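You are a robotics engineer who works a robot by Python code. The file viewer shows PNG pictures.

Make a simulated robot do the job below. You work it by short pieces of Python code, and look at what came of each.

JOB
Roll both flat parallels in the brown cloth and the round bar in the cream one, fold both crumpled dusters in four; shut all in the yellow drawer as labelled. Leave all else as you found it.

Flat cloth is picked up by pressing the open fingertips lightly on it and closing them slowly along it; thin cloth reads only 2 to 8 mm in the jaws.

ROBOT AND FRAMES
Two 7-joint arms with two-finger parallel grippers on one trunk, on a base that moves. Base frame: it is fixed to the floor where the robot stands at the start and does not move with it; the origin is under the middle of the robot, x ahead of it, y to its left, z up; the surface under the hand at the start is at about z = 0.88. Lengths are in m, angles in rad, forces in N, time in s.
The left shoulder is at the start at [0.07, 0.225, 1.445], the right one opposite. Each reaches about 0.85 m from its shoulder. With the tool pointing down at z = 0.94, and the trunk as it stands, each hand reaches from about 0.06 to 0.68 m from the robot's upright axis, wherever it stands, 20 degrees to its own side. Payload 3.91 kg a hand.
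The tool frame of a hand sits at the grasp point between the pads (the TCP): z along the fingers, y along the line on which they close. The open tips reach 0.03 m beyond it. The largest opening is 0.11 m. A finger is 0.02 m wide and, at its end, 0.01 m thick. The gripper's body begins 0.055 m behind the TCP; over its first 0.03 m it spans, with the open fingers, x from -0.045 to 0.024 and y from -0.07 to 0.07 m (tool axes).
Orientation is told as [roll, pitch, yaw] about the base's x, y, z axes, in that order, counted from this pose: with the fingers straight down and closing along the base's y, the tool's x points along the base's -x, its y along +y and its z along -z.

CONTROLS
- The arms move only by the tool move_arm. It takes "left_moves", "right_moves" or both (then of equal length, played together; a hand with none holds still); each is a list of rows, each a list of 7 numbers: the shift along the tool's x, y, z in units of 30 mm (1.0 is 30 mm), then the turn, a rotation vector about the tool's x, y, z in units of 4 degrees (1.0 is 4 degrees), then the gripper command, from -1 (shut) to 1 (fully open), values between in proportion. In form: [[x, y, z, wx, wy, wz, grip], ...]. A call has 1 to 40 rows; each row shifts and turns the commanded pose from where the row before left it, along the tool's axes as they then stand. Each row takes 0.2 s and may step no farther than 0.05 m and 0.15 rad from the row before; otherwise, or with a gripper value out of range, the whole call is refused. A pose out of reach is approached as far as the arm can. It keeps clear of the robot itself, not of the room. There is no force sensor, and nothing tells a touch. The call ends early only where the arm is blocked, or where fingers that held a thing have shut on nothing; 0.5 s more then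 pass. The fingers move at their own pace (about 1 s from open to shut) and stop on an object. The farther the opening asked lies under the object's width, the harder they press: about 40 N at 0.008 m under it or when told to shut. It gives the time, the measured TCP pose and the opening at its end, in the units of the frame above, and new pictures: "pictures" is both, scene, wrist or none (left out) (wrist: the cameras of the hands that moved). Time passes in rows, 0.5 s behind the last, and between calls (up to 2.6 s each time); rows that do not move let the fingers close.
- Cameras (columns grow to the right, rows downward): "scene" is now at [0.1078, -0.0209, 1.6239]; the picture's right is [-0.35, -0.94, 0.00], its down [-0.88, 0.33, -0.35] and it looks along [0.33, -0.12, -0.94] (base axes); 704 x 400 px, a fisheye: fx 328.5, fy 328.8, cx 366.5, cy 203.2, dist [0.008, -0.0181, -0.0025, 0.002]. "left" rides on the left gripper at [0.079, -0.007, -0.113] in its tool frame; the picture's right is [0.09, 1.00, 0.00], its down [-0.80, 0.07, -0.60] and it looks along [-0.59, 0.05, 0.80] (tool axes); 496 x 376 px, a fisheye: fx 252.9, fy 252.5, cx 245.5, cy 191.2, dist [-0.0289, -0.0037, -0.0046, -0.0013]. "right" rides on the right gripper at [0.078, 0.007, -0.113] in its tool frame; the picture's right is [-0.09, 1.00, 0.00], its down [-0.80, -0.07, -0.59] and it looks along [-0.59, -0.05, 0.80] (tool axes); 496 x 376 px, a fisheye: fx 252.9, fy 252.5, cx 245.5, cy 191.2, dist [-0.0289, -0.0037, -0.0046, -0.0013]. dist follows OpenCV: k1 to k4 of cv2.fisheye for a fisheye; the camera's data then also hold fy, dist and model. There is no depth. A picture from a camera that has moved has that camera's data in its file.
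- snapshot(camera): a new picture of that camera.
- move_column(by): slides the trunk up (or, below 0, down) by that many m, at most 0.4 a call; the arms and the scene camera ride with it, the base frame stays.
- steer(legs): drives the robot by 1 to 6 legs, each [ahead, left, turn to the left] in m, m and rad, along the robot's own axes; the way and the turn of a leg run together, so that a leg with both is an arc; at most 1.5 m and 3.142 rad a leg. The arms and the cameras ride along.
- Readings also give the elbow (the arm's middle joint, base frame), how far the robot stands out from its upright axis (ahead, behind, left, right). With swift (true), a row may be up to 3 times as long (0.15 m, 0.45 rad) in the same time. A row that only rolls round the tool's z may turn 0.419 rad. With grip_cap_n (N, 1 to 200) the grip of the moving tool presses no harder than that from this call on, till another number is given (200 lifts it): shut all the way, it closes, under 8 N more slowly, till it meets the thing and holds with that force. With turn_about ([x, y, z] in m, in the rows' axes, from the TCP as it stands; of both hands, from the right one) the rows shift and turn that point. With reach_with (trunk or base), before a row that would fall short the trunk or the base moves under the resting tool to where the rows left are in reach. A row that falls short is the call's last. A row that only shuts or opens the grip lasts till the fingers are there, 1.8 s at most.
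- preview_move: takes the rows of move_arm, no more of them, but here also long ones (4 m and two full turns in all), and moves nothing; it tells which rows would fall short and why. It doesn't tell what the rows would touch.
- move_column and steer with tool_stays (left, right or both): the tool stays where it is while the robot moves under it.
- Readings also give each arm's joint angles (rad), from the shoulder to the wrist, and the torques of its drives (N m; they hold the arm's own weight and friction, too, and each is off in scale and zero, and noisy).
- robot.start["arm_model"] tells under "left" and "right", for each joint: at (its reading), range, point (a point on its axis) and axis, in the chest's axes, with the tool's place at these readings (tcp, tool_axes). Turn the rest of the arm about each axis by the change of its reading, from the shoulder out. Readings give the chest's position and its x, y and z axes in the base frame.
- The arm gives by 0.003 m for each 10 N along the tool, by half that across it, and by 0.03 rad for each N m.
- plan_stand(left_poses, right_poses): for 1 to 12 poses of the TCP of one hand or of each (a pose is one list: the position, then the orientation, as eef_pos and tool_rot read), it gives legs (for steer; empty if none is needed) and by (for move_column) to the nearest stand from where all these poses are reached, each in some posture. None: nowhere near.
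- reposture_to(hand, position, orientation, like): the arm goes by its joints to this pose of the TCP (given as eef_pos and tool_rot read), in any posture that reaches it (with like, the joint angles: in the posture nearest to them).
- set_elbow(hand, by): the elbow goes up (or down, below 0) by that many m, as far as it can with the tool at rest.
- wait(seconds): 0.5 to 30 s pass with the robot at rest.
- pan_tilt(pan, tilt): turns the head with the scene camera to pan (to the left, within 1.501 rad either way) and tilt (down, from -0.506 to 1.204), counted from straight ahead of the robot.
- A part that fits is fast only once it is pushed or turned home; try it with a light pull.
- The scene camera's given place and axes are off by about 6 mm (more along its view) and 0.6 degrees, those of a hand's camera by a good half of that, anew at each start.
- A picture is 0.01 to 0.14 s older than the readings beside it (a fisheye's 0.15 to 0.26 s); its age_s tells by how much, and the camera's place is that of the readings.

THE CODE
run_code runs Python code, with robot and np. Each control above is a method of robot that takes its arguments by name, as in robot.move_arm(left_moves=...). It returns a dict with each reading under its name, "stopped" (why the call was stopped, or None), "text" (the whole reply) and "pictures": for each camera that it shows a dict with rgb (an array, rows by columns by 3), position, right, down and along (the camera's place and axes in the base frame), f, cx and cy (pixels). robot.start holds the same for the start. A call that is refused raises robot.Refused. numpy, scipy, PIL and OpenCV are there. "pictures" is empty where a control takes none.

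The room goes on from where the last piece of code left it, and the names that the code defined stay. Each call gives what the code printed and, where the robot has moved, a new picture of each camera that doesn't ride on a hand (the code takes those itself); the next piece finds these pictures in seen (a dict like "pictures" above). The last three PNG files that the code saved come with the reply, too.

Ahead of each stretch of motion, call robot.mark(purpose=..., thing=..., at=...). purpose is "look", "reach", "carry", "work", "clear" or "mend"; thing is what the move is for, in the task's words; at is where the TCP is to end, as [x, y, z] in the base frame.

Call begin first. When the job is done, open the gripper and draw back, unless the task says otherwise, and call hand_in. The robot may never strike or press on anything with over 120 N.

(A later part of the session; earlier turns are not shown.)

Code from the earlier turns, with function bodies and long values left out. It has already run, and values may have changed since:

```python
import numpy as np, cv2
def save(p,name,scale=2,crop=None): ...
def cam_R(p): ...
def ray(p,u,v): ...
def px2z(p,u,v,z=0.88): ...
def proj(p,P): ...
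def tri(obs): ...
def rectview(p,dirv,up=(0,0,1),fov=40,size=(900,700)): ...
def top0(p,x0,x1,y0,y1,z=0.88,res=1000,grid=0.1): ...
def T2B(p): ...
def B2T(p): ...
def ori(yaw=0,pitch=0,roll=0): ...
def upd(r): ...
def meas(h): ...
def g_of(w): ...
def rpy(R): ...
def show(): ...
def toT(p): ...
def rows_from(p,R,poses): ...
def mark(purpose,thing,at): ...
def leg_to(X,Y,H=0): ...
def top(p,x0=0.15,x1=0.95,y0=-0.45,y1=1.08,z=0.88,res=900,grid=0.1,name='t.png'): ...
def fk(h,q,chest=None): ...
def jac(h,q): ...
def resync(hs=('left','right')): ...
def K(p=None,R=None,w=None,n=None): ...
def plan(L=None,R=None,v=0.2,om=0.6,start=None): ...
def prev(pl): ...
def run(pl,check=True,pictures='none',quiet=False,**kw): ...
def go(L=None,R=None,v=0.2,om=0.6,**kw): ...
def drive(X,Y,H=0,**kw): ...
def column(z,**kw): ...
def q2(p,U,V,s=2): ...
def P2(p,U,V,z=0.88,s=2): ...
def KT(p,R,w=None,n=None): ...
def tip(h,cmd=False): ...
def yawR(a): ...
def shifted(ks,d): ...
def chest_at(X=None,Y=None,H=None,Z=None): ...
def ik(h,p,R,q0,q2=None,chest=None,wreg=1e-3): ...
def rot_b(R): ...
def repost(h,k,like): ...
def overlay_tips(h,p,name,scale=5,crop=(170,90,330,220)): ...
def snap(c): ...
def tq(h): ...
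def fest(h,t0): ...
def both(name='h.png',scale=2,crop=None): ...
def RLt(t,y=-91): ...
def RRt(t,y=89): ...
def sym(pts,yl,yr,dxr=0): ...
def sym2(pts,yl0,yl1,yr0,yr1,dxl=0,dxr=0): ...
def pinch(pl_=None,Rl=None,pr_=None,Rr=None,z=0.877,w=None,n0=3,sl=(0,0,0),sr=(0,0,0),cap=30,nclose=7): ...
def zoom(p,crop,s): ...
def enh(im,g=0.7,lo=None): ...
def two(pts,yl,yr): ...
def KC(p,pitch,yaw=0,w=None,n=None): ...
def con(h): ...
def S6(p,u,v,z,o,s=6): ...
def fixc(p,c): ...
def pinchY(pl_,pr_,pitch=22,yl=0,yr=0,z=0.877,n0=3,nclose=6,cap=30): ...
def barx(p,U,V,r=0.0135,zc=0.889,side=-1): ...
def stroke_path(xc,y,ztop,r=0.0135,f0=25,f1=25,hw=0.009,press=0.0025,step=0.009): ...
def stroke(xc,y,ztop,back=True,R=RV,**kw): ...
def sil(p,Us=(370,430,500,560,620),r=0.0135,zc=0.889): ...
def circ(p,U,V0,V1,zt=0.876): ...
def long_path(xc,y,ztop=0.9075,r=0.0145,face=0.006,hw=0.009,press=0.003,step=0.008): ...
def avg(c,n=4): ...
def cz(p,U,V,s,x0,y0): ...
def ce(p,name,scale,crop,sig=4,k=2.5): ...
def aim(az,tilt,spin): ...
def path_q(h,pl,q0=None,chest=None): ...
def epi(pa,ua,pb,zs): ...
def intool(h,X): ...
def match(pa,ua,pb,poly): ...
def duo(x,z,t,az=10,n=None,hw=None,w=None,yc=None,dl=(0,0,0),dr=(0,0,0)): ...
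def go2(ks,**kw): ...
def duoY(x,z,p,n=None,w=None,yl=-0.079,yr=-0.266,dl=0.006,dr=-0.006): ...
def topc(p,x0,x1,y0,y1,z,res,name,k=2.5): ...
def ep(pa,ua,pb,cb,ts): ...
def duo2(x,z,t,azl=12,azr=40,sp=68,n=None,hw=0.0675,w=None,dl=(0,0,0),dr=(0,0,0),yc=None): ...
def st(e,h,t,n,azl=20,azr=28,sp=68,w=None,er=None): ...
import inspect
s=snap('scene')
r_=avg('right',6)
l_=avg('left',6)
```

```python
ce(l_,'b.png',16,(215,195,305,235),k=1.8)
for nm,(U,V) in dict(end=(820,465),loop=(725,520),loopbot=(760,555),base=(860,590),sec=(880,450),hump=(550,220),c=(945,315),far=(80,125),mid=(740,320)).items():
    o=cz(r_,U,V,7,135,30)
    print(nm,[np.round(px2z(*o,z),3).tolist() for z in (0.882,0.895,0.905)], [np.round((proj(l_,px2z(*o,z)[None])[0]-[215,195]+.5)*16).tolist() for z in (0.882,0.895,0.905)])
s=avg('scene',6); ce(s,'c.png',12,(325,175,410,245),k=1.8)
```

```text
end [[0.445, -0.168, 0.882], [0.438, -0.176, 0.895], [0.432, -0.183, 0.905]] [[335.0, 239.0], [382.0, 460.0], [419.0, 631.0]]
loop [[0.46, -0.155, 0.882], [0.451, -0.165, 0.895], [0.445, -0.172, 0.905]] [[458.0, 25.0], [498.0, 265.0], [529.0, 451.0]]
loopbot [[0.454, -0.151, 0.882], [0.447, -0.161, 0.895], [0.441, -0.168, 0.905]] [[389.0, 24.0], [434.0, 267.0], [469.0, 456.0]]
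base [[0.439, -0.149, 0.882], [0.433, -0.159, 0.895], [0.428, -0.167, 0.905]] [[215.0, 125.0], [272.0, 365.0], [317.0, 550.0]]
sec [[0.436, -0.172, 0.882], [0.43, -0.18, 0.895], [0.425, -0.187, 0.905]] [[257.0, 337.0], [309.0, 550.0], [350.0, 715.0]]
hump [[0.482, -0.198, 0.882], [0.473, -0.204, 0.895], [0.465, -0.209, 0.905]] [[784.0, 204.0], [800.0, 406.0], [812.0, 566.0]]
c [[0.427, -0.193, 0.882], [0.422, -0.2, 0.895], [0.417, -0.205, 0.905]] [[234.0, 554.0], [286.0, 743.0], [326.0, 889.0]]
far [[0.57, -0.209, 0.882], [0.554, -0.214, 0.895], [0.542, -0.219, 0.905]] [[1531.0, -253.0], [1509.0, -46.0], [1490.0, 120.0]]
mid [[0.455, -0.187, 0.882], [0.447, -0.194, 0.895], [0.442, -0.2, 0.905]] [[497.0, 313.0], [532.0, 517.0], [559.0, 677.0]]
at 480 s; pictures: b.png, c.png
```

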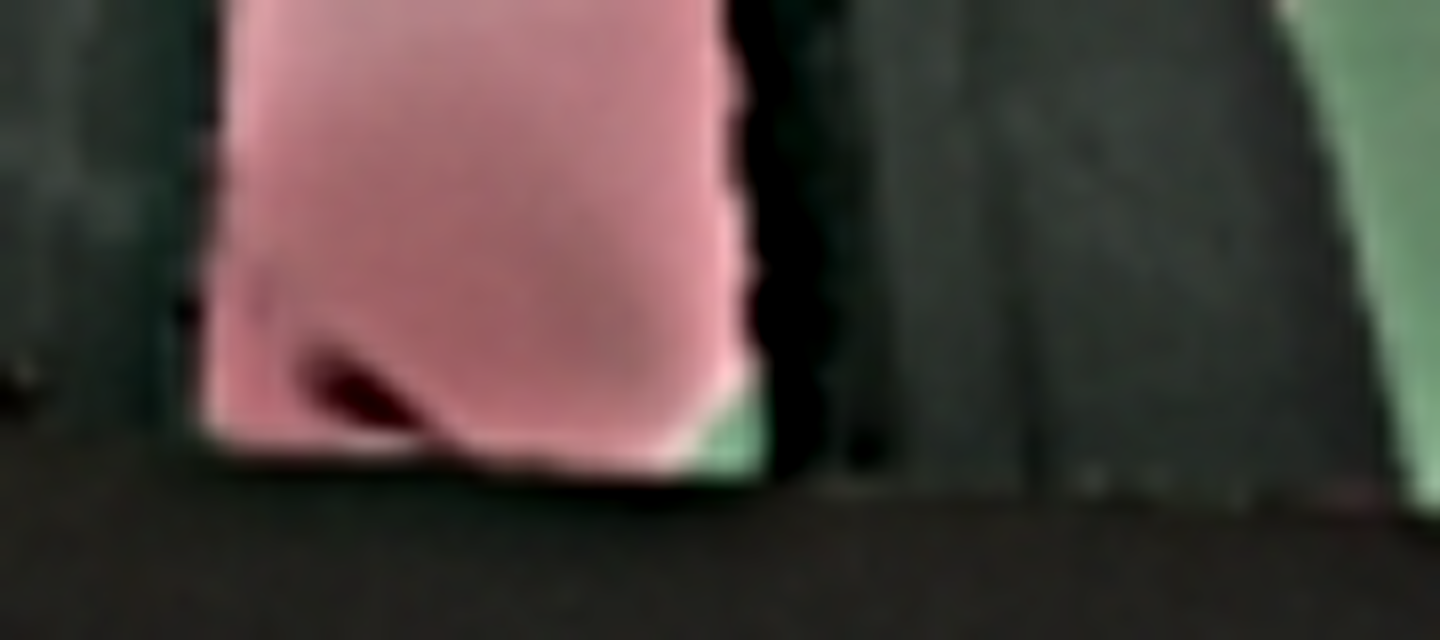

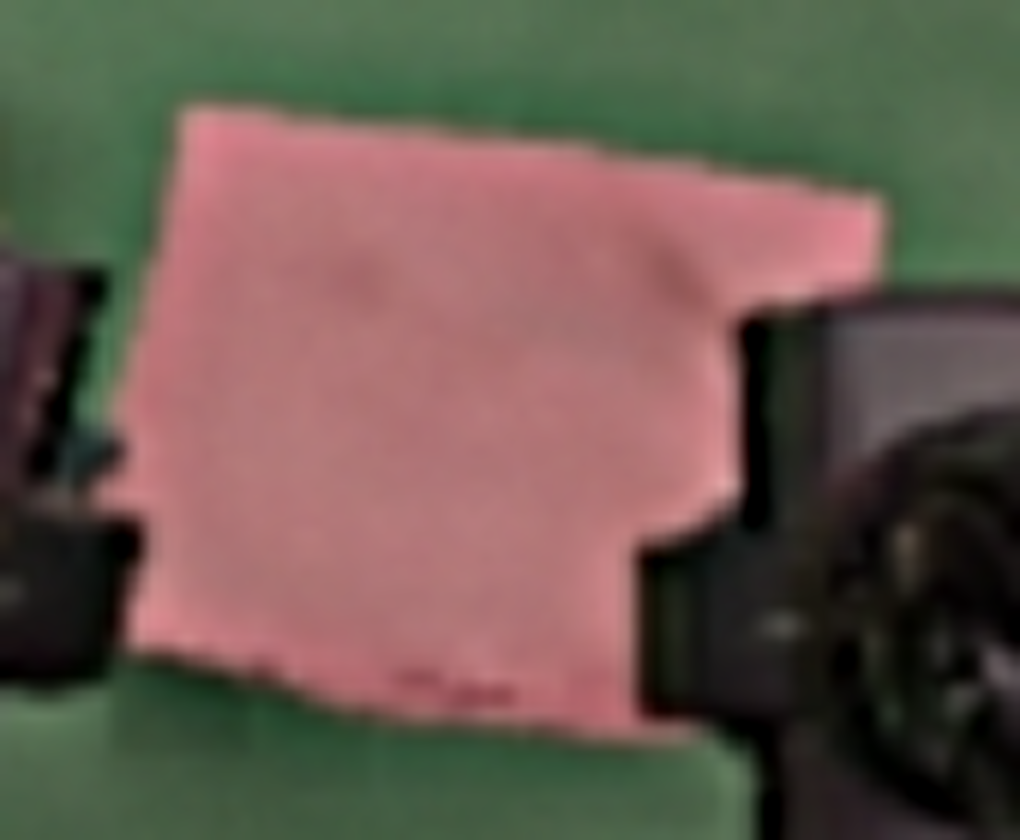

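```python
resync()
Rv=RRt(2,82)
mark('work','pink duster: smooth the raised corner',(0.457,-0.19,0.914))
pl=plan(None,[KT((0.466,-0.128,0.915),Rv,0.012,6),KT((0.467,-0.134,0.8875),Rv,n=3),KT((0.458,-0.188,0.8868),Rv,n=7),KT((0.458,-0.189,0.883),Rv,n=2),K(n=1),KT((0.452,-0.195,0.95),aim(10,15,75),n=4)])
print(prev(pl))
```

```text
every row is in reach
at 480 s; pictures: scene
```

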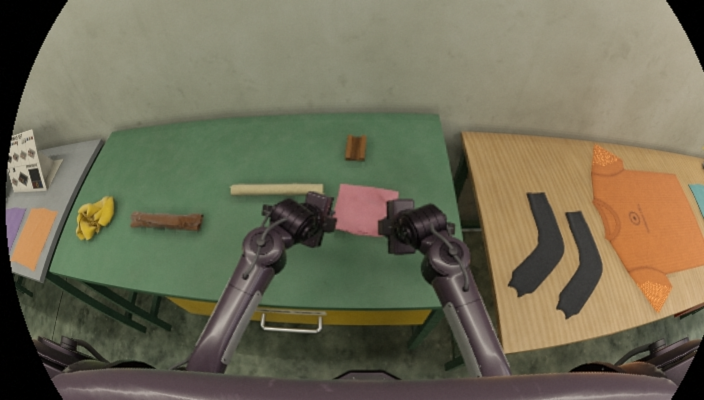

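```python
RLh=aim(-20,30,-80)
L=[KT((0.42,0.02,1.0),RLh,n=6),KT((0.41,0.04,1.02),RLh,n=3),K(n=7),K(n=2),K(n=1),K(n=4)]
R=[KT((0.466,-0.128,0.915),Rv,0.012,6),KT((0.467,-0.134,0.8875),Rv,n=3),KT((0.458,-0.188,0.8868),Rv,n=7),KT((0.458,-0.189,0.883),Rv,n=2),K(n=1),KT((0.445,-0.197,0.97),aim(10,15,75),n=4)]
go(L,R)
r_=avg('right',4); l_=avg('left',4); both('h.png'); ce(r_,'a.png',6,(135,30,325,225),k=1.8)
```

```text
left err mm [-1.8  0.8 -0.2] rot 0.25 w 0.0177 tq [8.93, -2.0, -1.46, 8.06, 0.01, 0.45, 0.01]
right err mm [-0.3 -0.3 -0.2] rot 0.15 w 0.0117 tq [10.3, -3.56, 1.07, 10.42, 0.16, 0.23, -0.14]
at 487 s; pictures: scene, h.png, a.png
```

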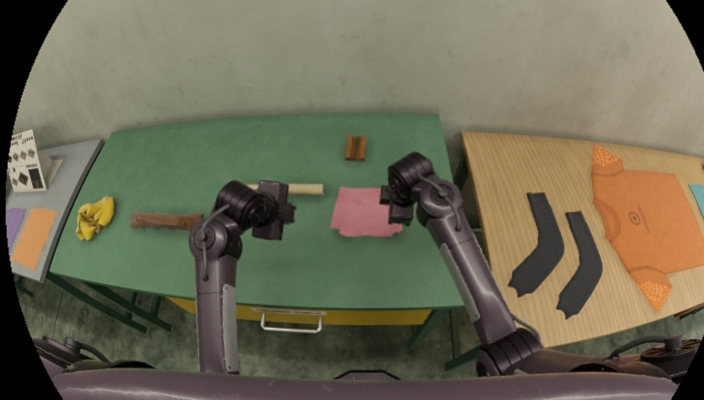

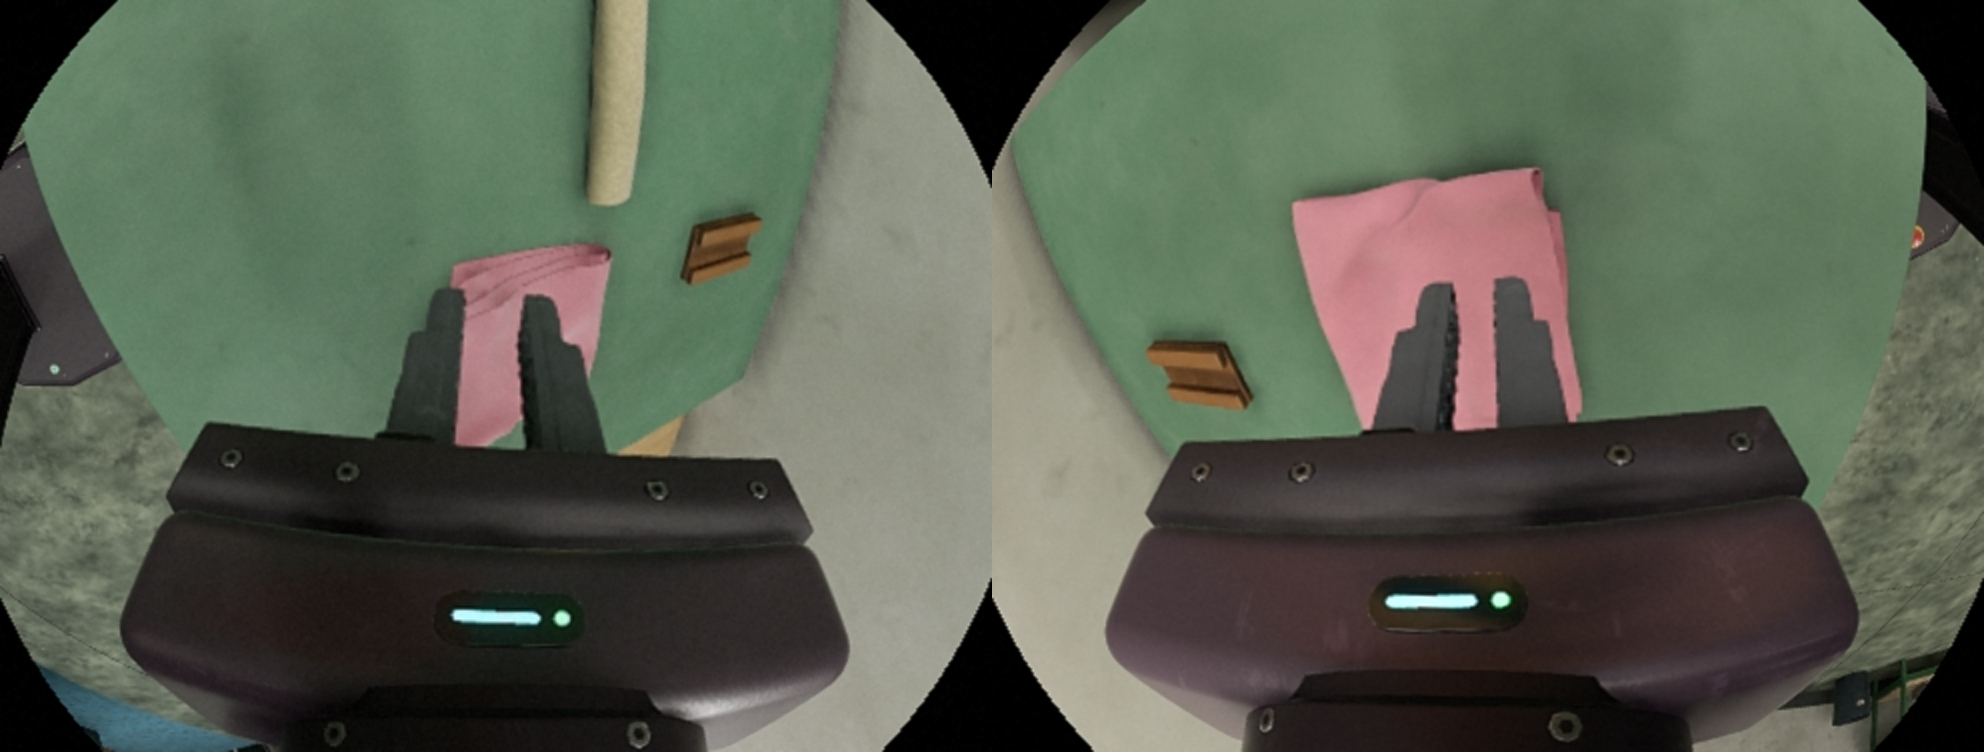

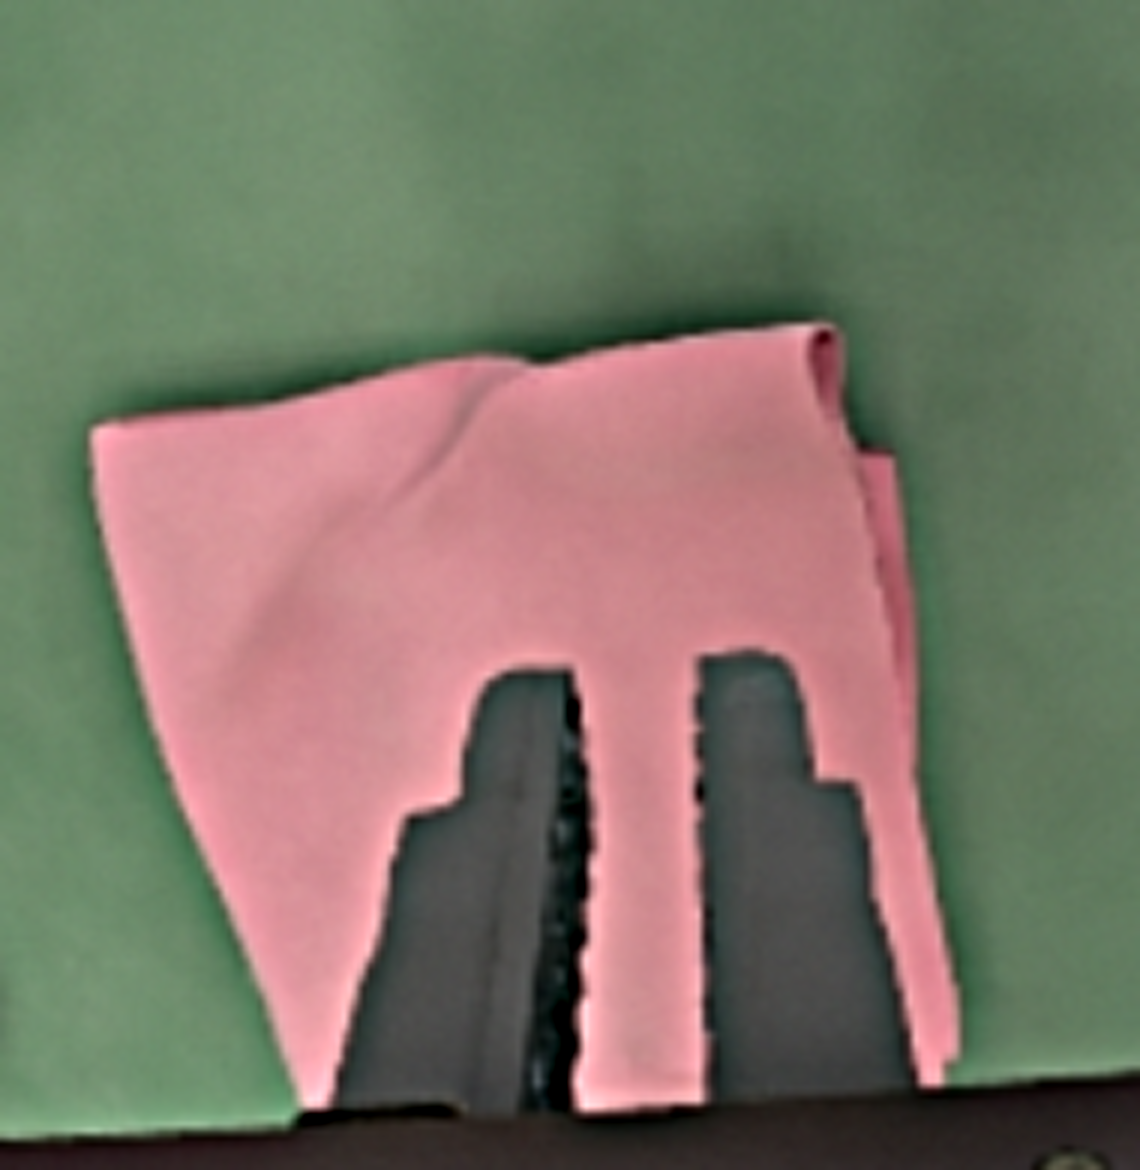

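```python
s=avg('scene',8); ce(s,'a.png',12,(322,175,412,245),k=2.2)
topc(s,0.38,0.66,-0.28,0.02,0.882,3200,'b.png',k=2)
ce(l_,'c.png',10,(215,110,320,230),k=2)
```

```text
at 487 s; pictures: a.png, b.png, c.png
```

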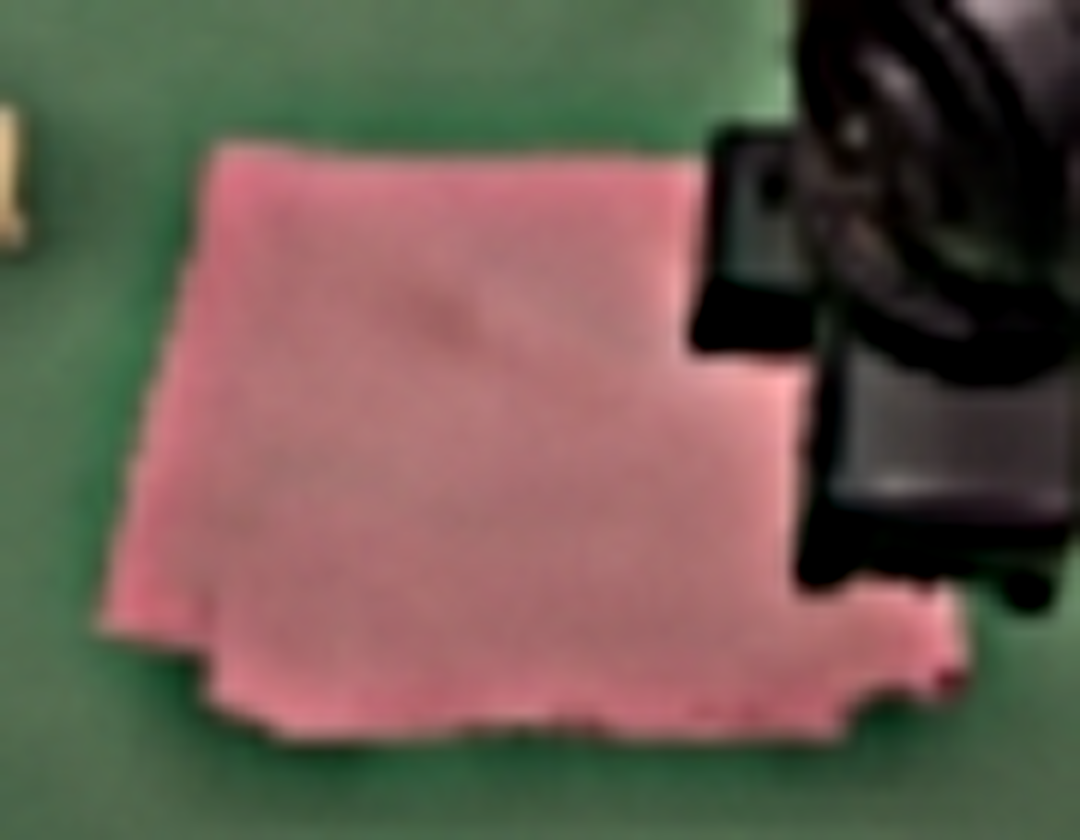

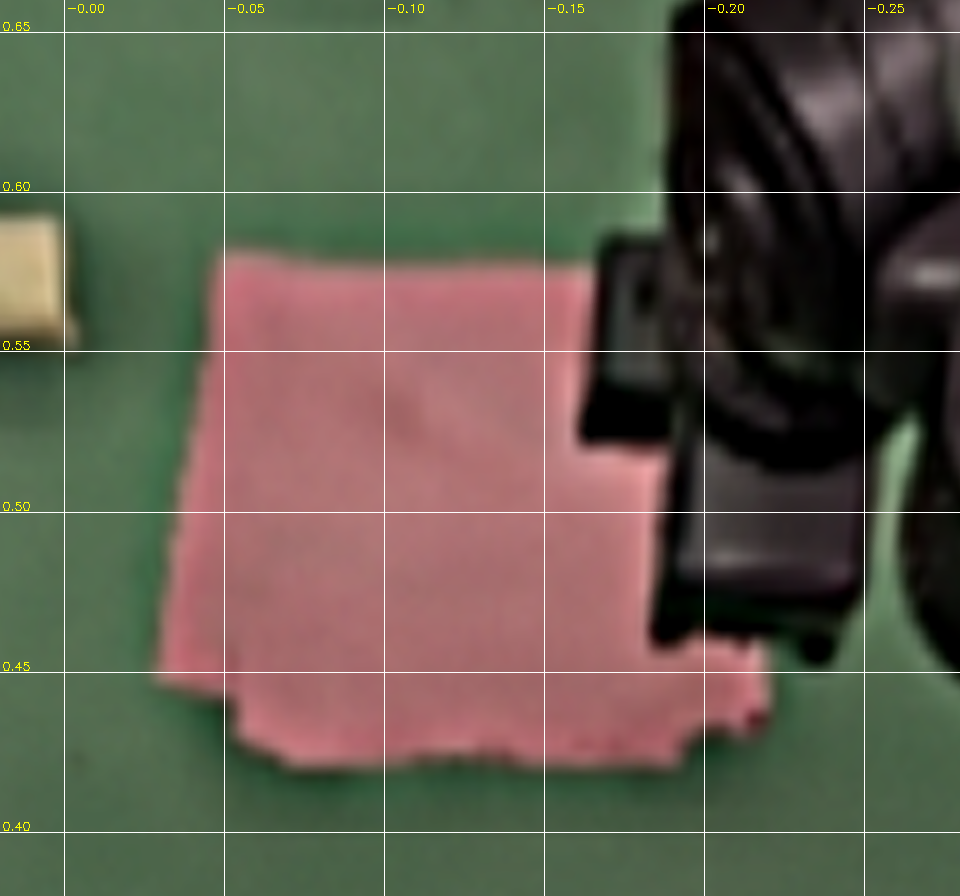

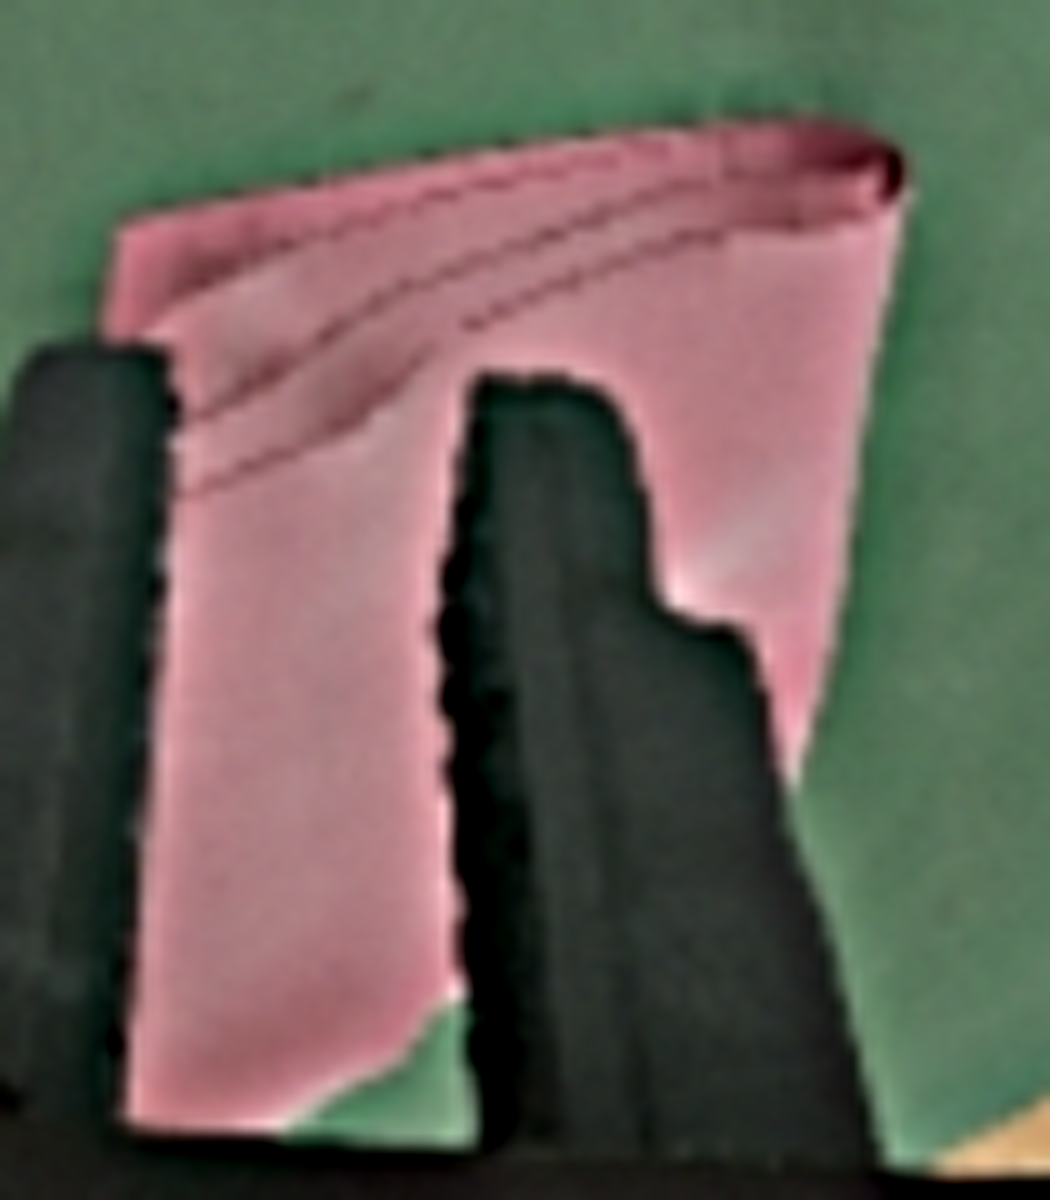

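```python
mark('mend','pink duster: slide the top layers back into line',(0.497,-0.068,0.916))
Ra=RLt(1,-84); Rb=RLt(1,-92)
L=[KT((0.474,-0.075,0.92),Ra,0.045,7),KT((0.477,-0.083,0.8855),Ra,n=3),K(n=1),KT((0.495,-0.067,0.8855),Rb,n=6),KT((0.493,-0.065,0.91),Rb,n=2),KT((0.45,0.0,0.99),aim(-15,20,-80),n=4)]
Rh=aim(20,30,70)
R=[KT((0.41,-0.26,1.01),Rh,n=7),K(n=3),K(n=1),K(n=6),K(n=2),K(n=4)]
pl=plan(L,R); print(prev(pl))
```

```text
every row is in reach
at 487 s; pictures: scene
```

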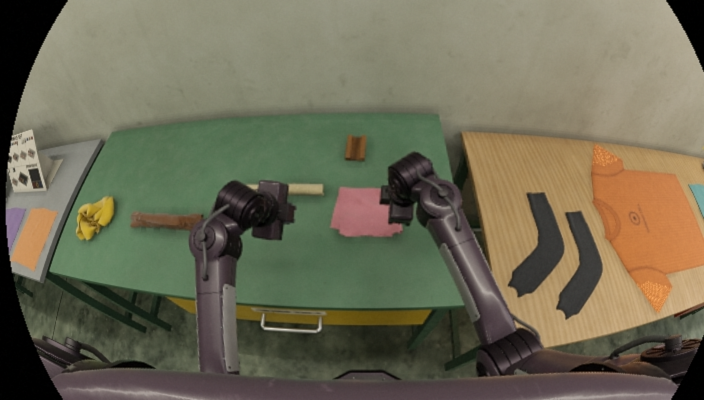

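```python
L=[KT((0.474,-0.080,0.92),Ra,0.045,7),KT((0.477,-0.088,0.8855),Ra,n=3),K(n=1),KT((0.495,-0.071,0.8855),Rb,n=6),KT((0.493,-0.069,0.91),Rb,n=2),KT((0.45,0.01,0.99),aim(-15,20,-80),n=4)]
go(L,R)
s=avg('scene',8); topc(s,0.38,0.66,-0.28,0.02,0.882,3200,'b.png',k=2)
l_=avg('left',4); both('h.png'); ce(l_,'c.png',9,(205,90,335,230),k=2)
```

```text
left err mm [-1.6  1.1  0.1] rot 0.25 w 0.0447 tq [12.51, -2.25, -0.69, 7.79, 0.18, 0.38, 0.03]
right err mm [-0.9  0.6  0.1] rot 0.26 w 0.0117 tq [6.16, 0.03, -0.39, 11.02, 0.23, 0.51, -0.11]
at 492 s; pictures: scene, b.png, h.png, c.png
```

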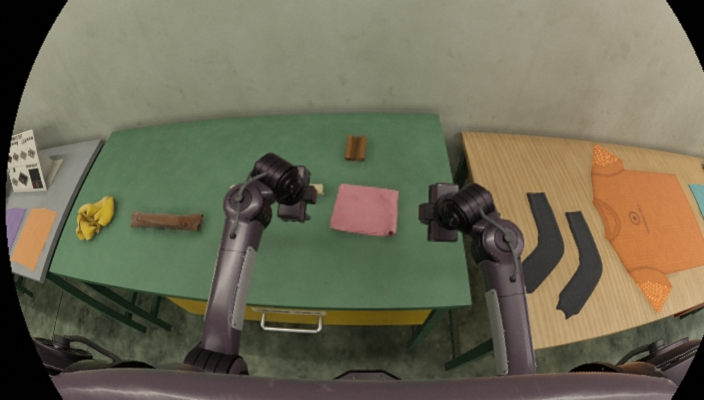

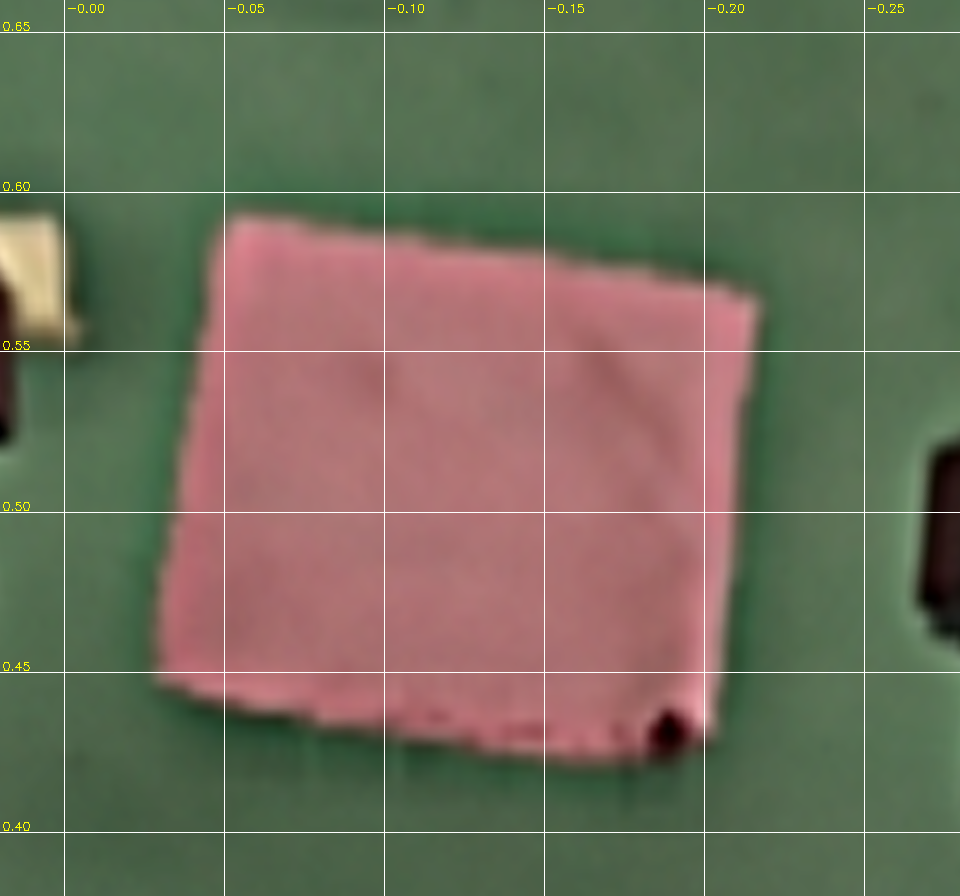

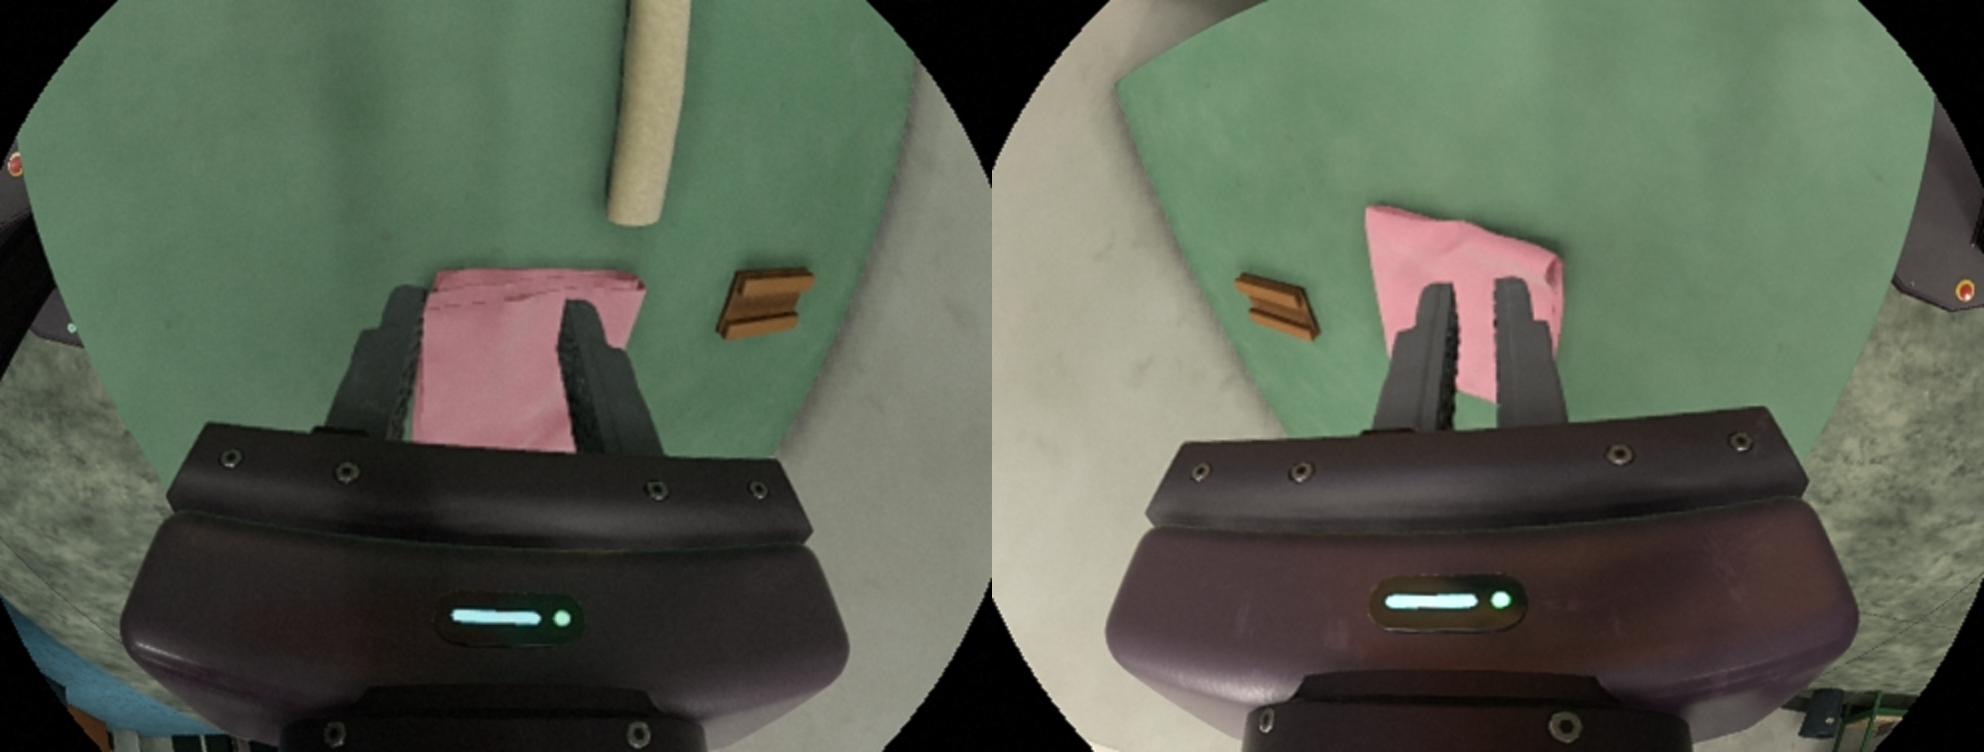

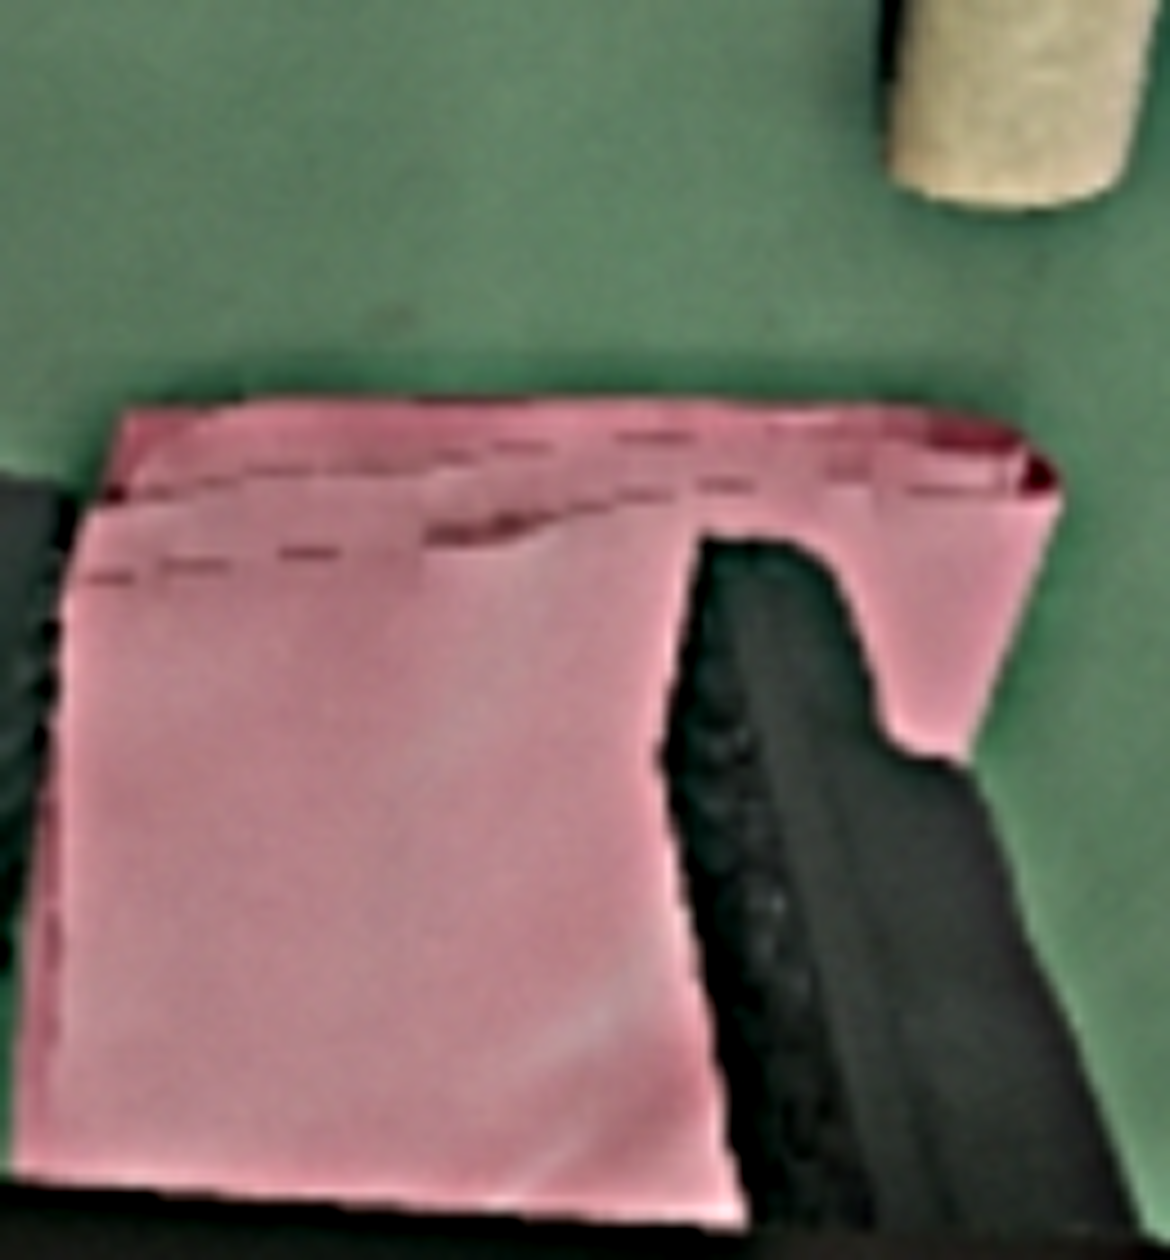

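```python
mark('reach','yellow duster',(0.46,0.84,1.02))
drive(-0.06,0.84)
show()
s=avg('scene',6); l_=avg('left',4); r_=avg('right',4); both('h.png')
c=proj(s,np.array([[0.46,0.84,0.89]]))[0].astype(int); print(c)
ce(s,'a.png',10,(c[0]-55,c[1]-45,c[0]+55,c[1]+45),k=1.8)
```

```text
stopped None
left [0.4853 0.9794 1.019 ] rpy [ 19.7  -3.6 -95.9] w 0.0447 q [0.168, 0.002, -0.089, 1.599, -0.496, -1.398, -1.07] elb [0.08 1.06 1.15]
right [0.4406 0.7013 1.0361] rpy [-28.5  -9.8  92.1] w 0.0117 q [-0.072, 0.023, -0.066, 1.871, -0.496, -1.251, -0.979] elb [0.   0.61 1.14]
t 498.1 robot [-0.064  0.844] -0.002 chest z 1.4436 stopped None
[366 237]
at 498 s; pictures: scene, h.png, a.png
```

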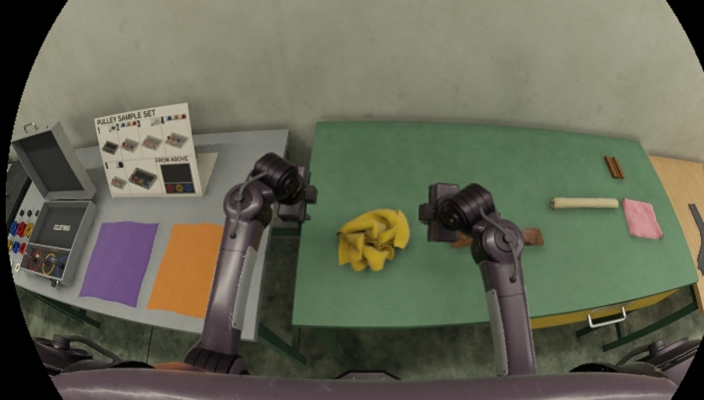

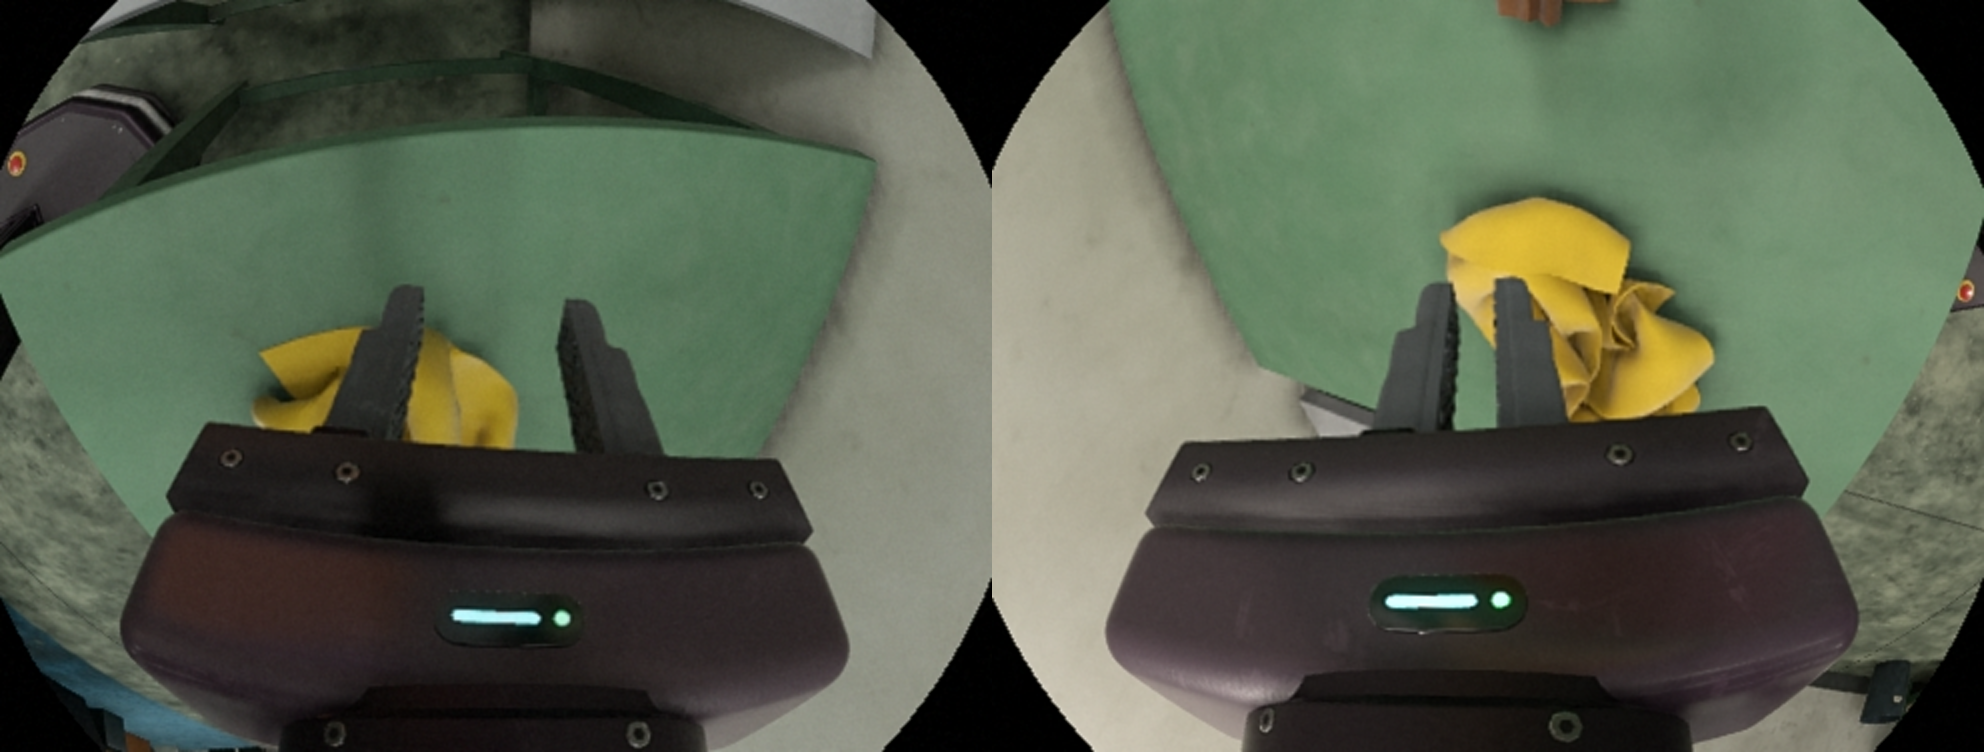

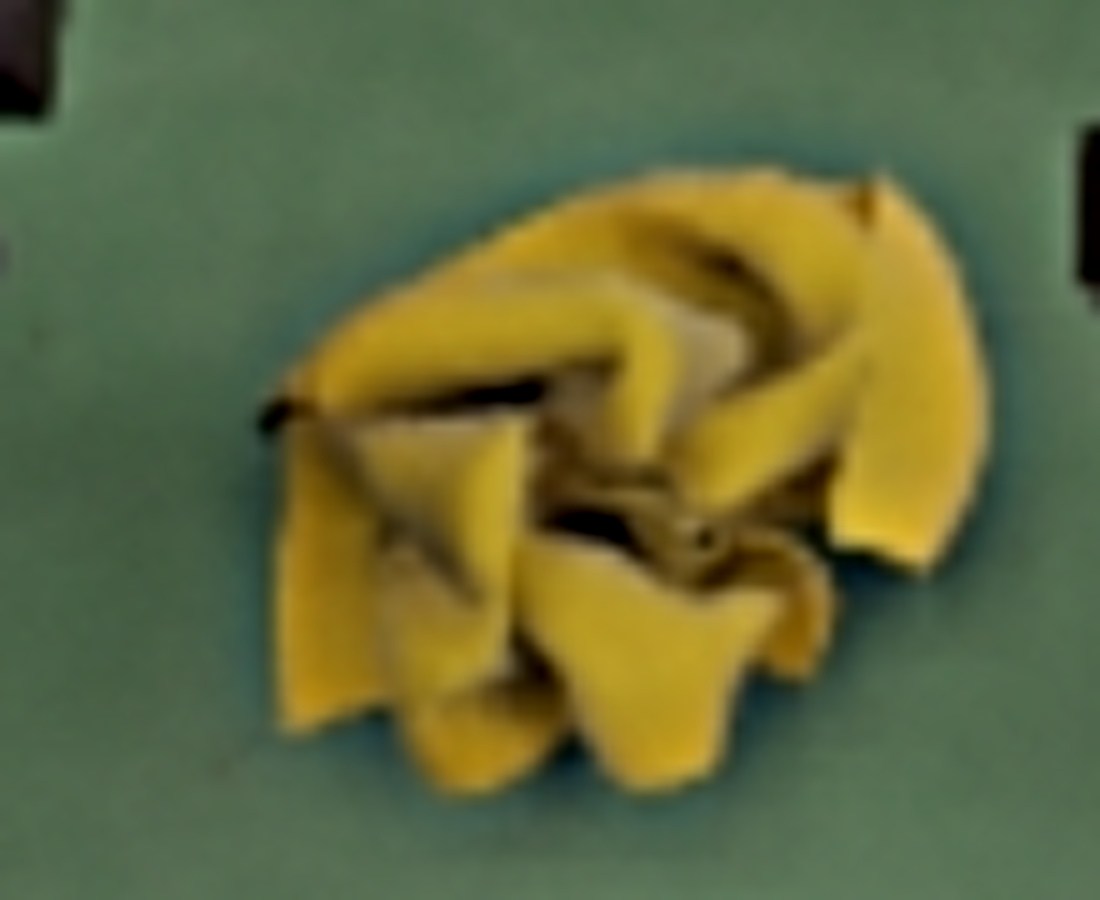

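```python
ce(r_,'b.png',8,(215,90,370,220),k=1.8)
ce(l_,'c.png',8,(115,150,270,235),k=1.8)
print(c-[55,45])
```

```text
[311 192]
at 498 s; pictures: b.png, c.png
```

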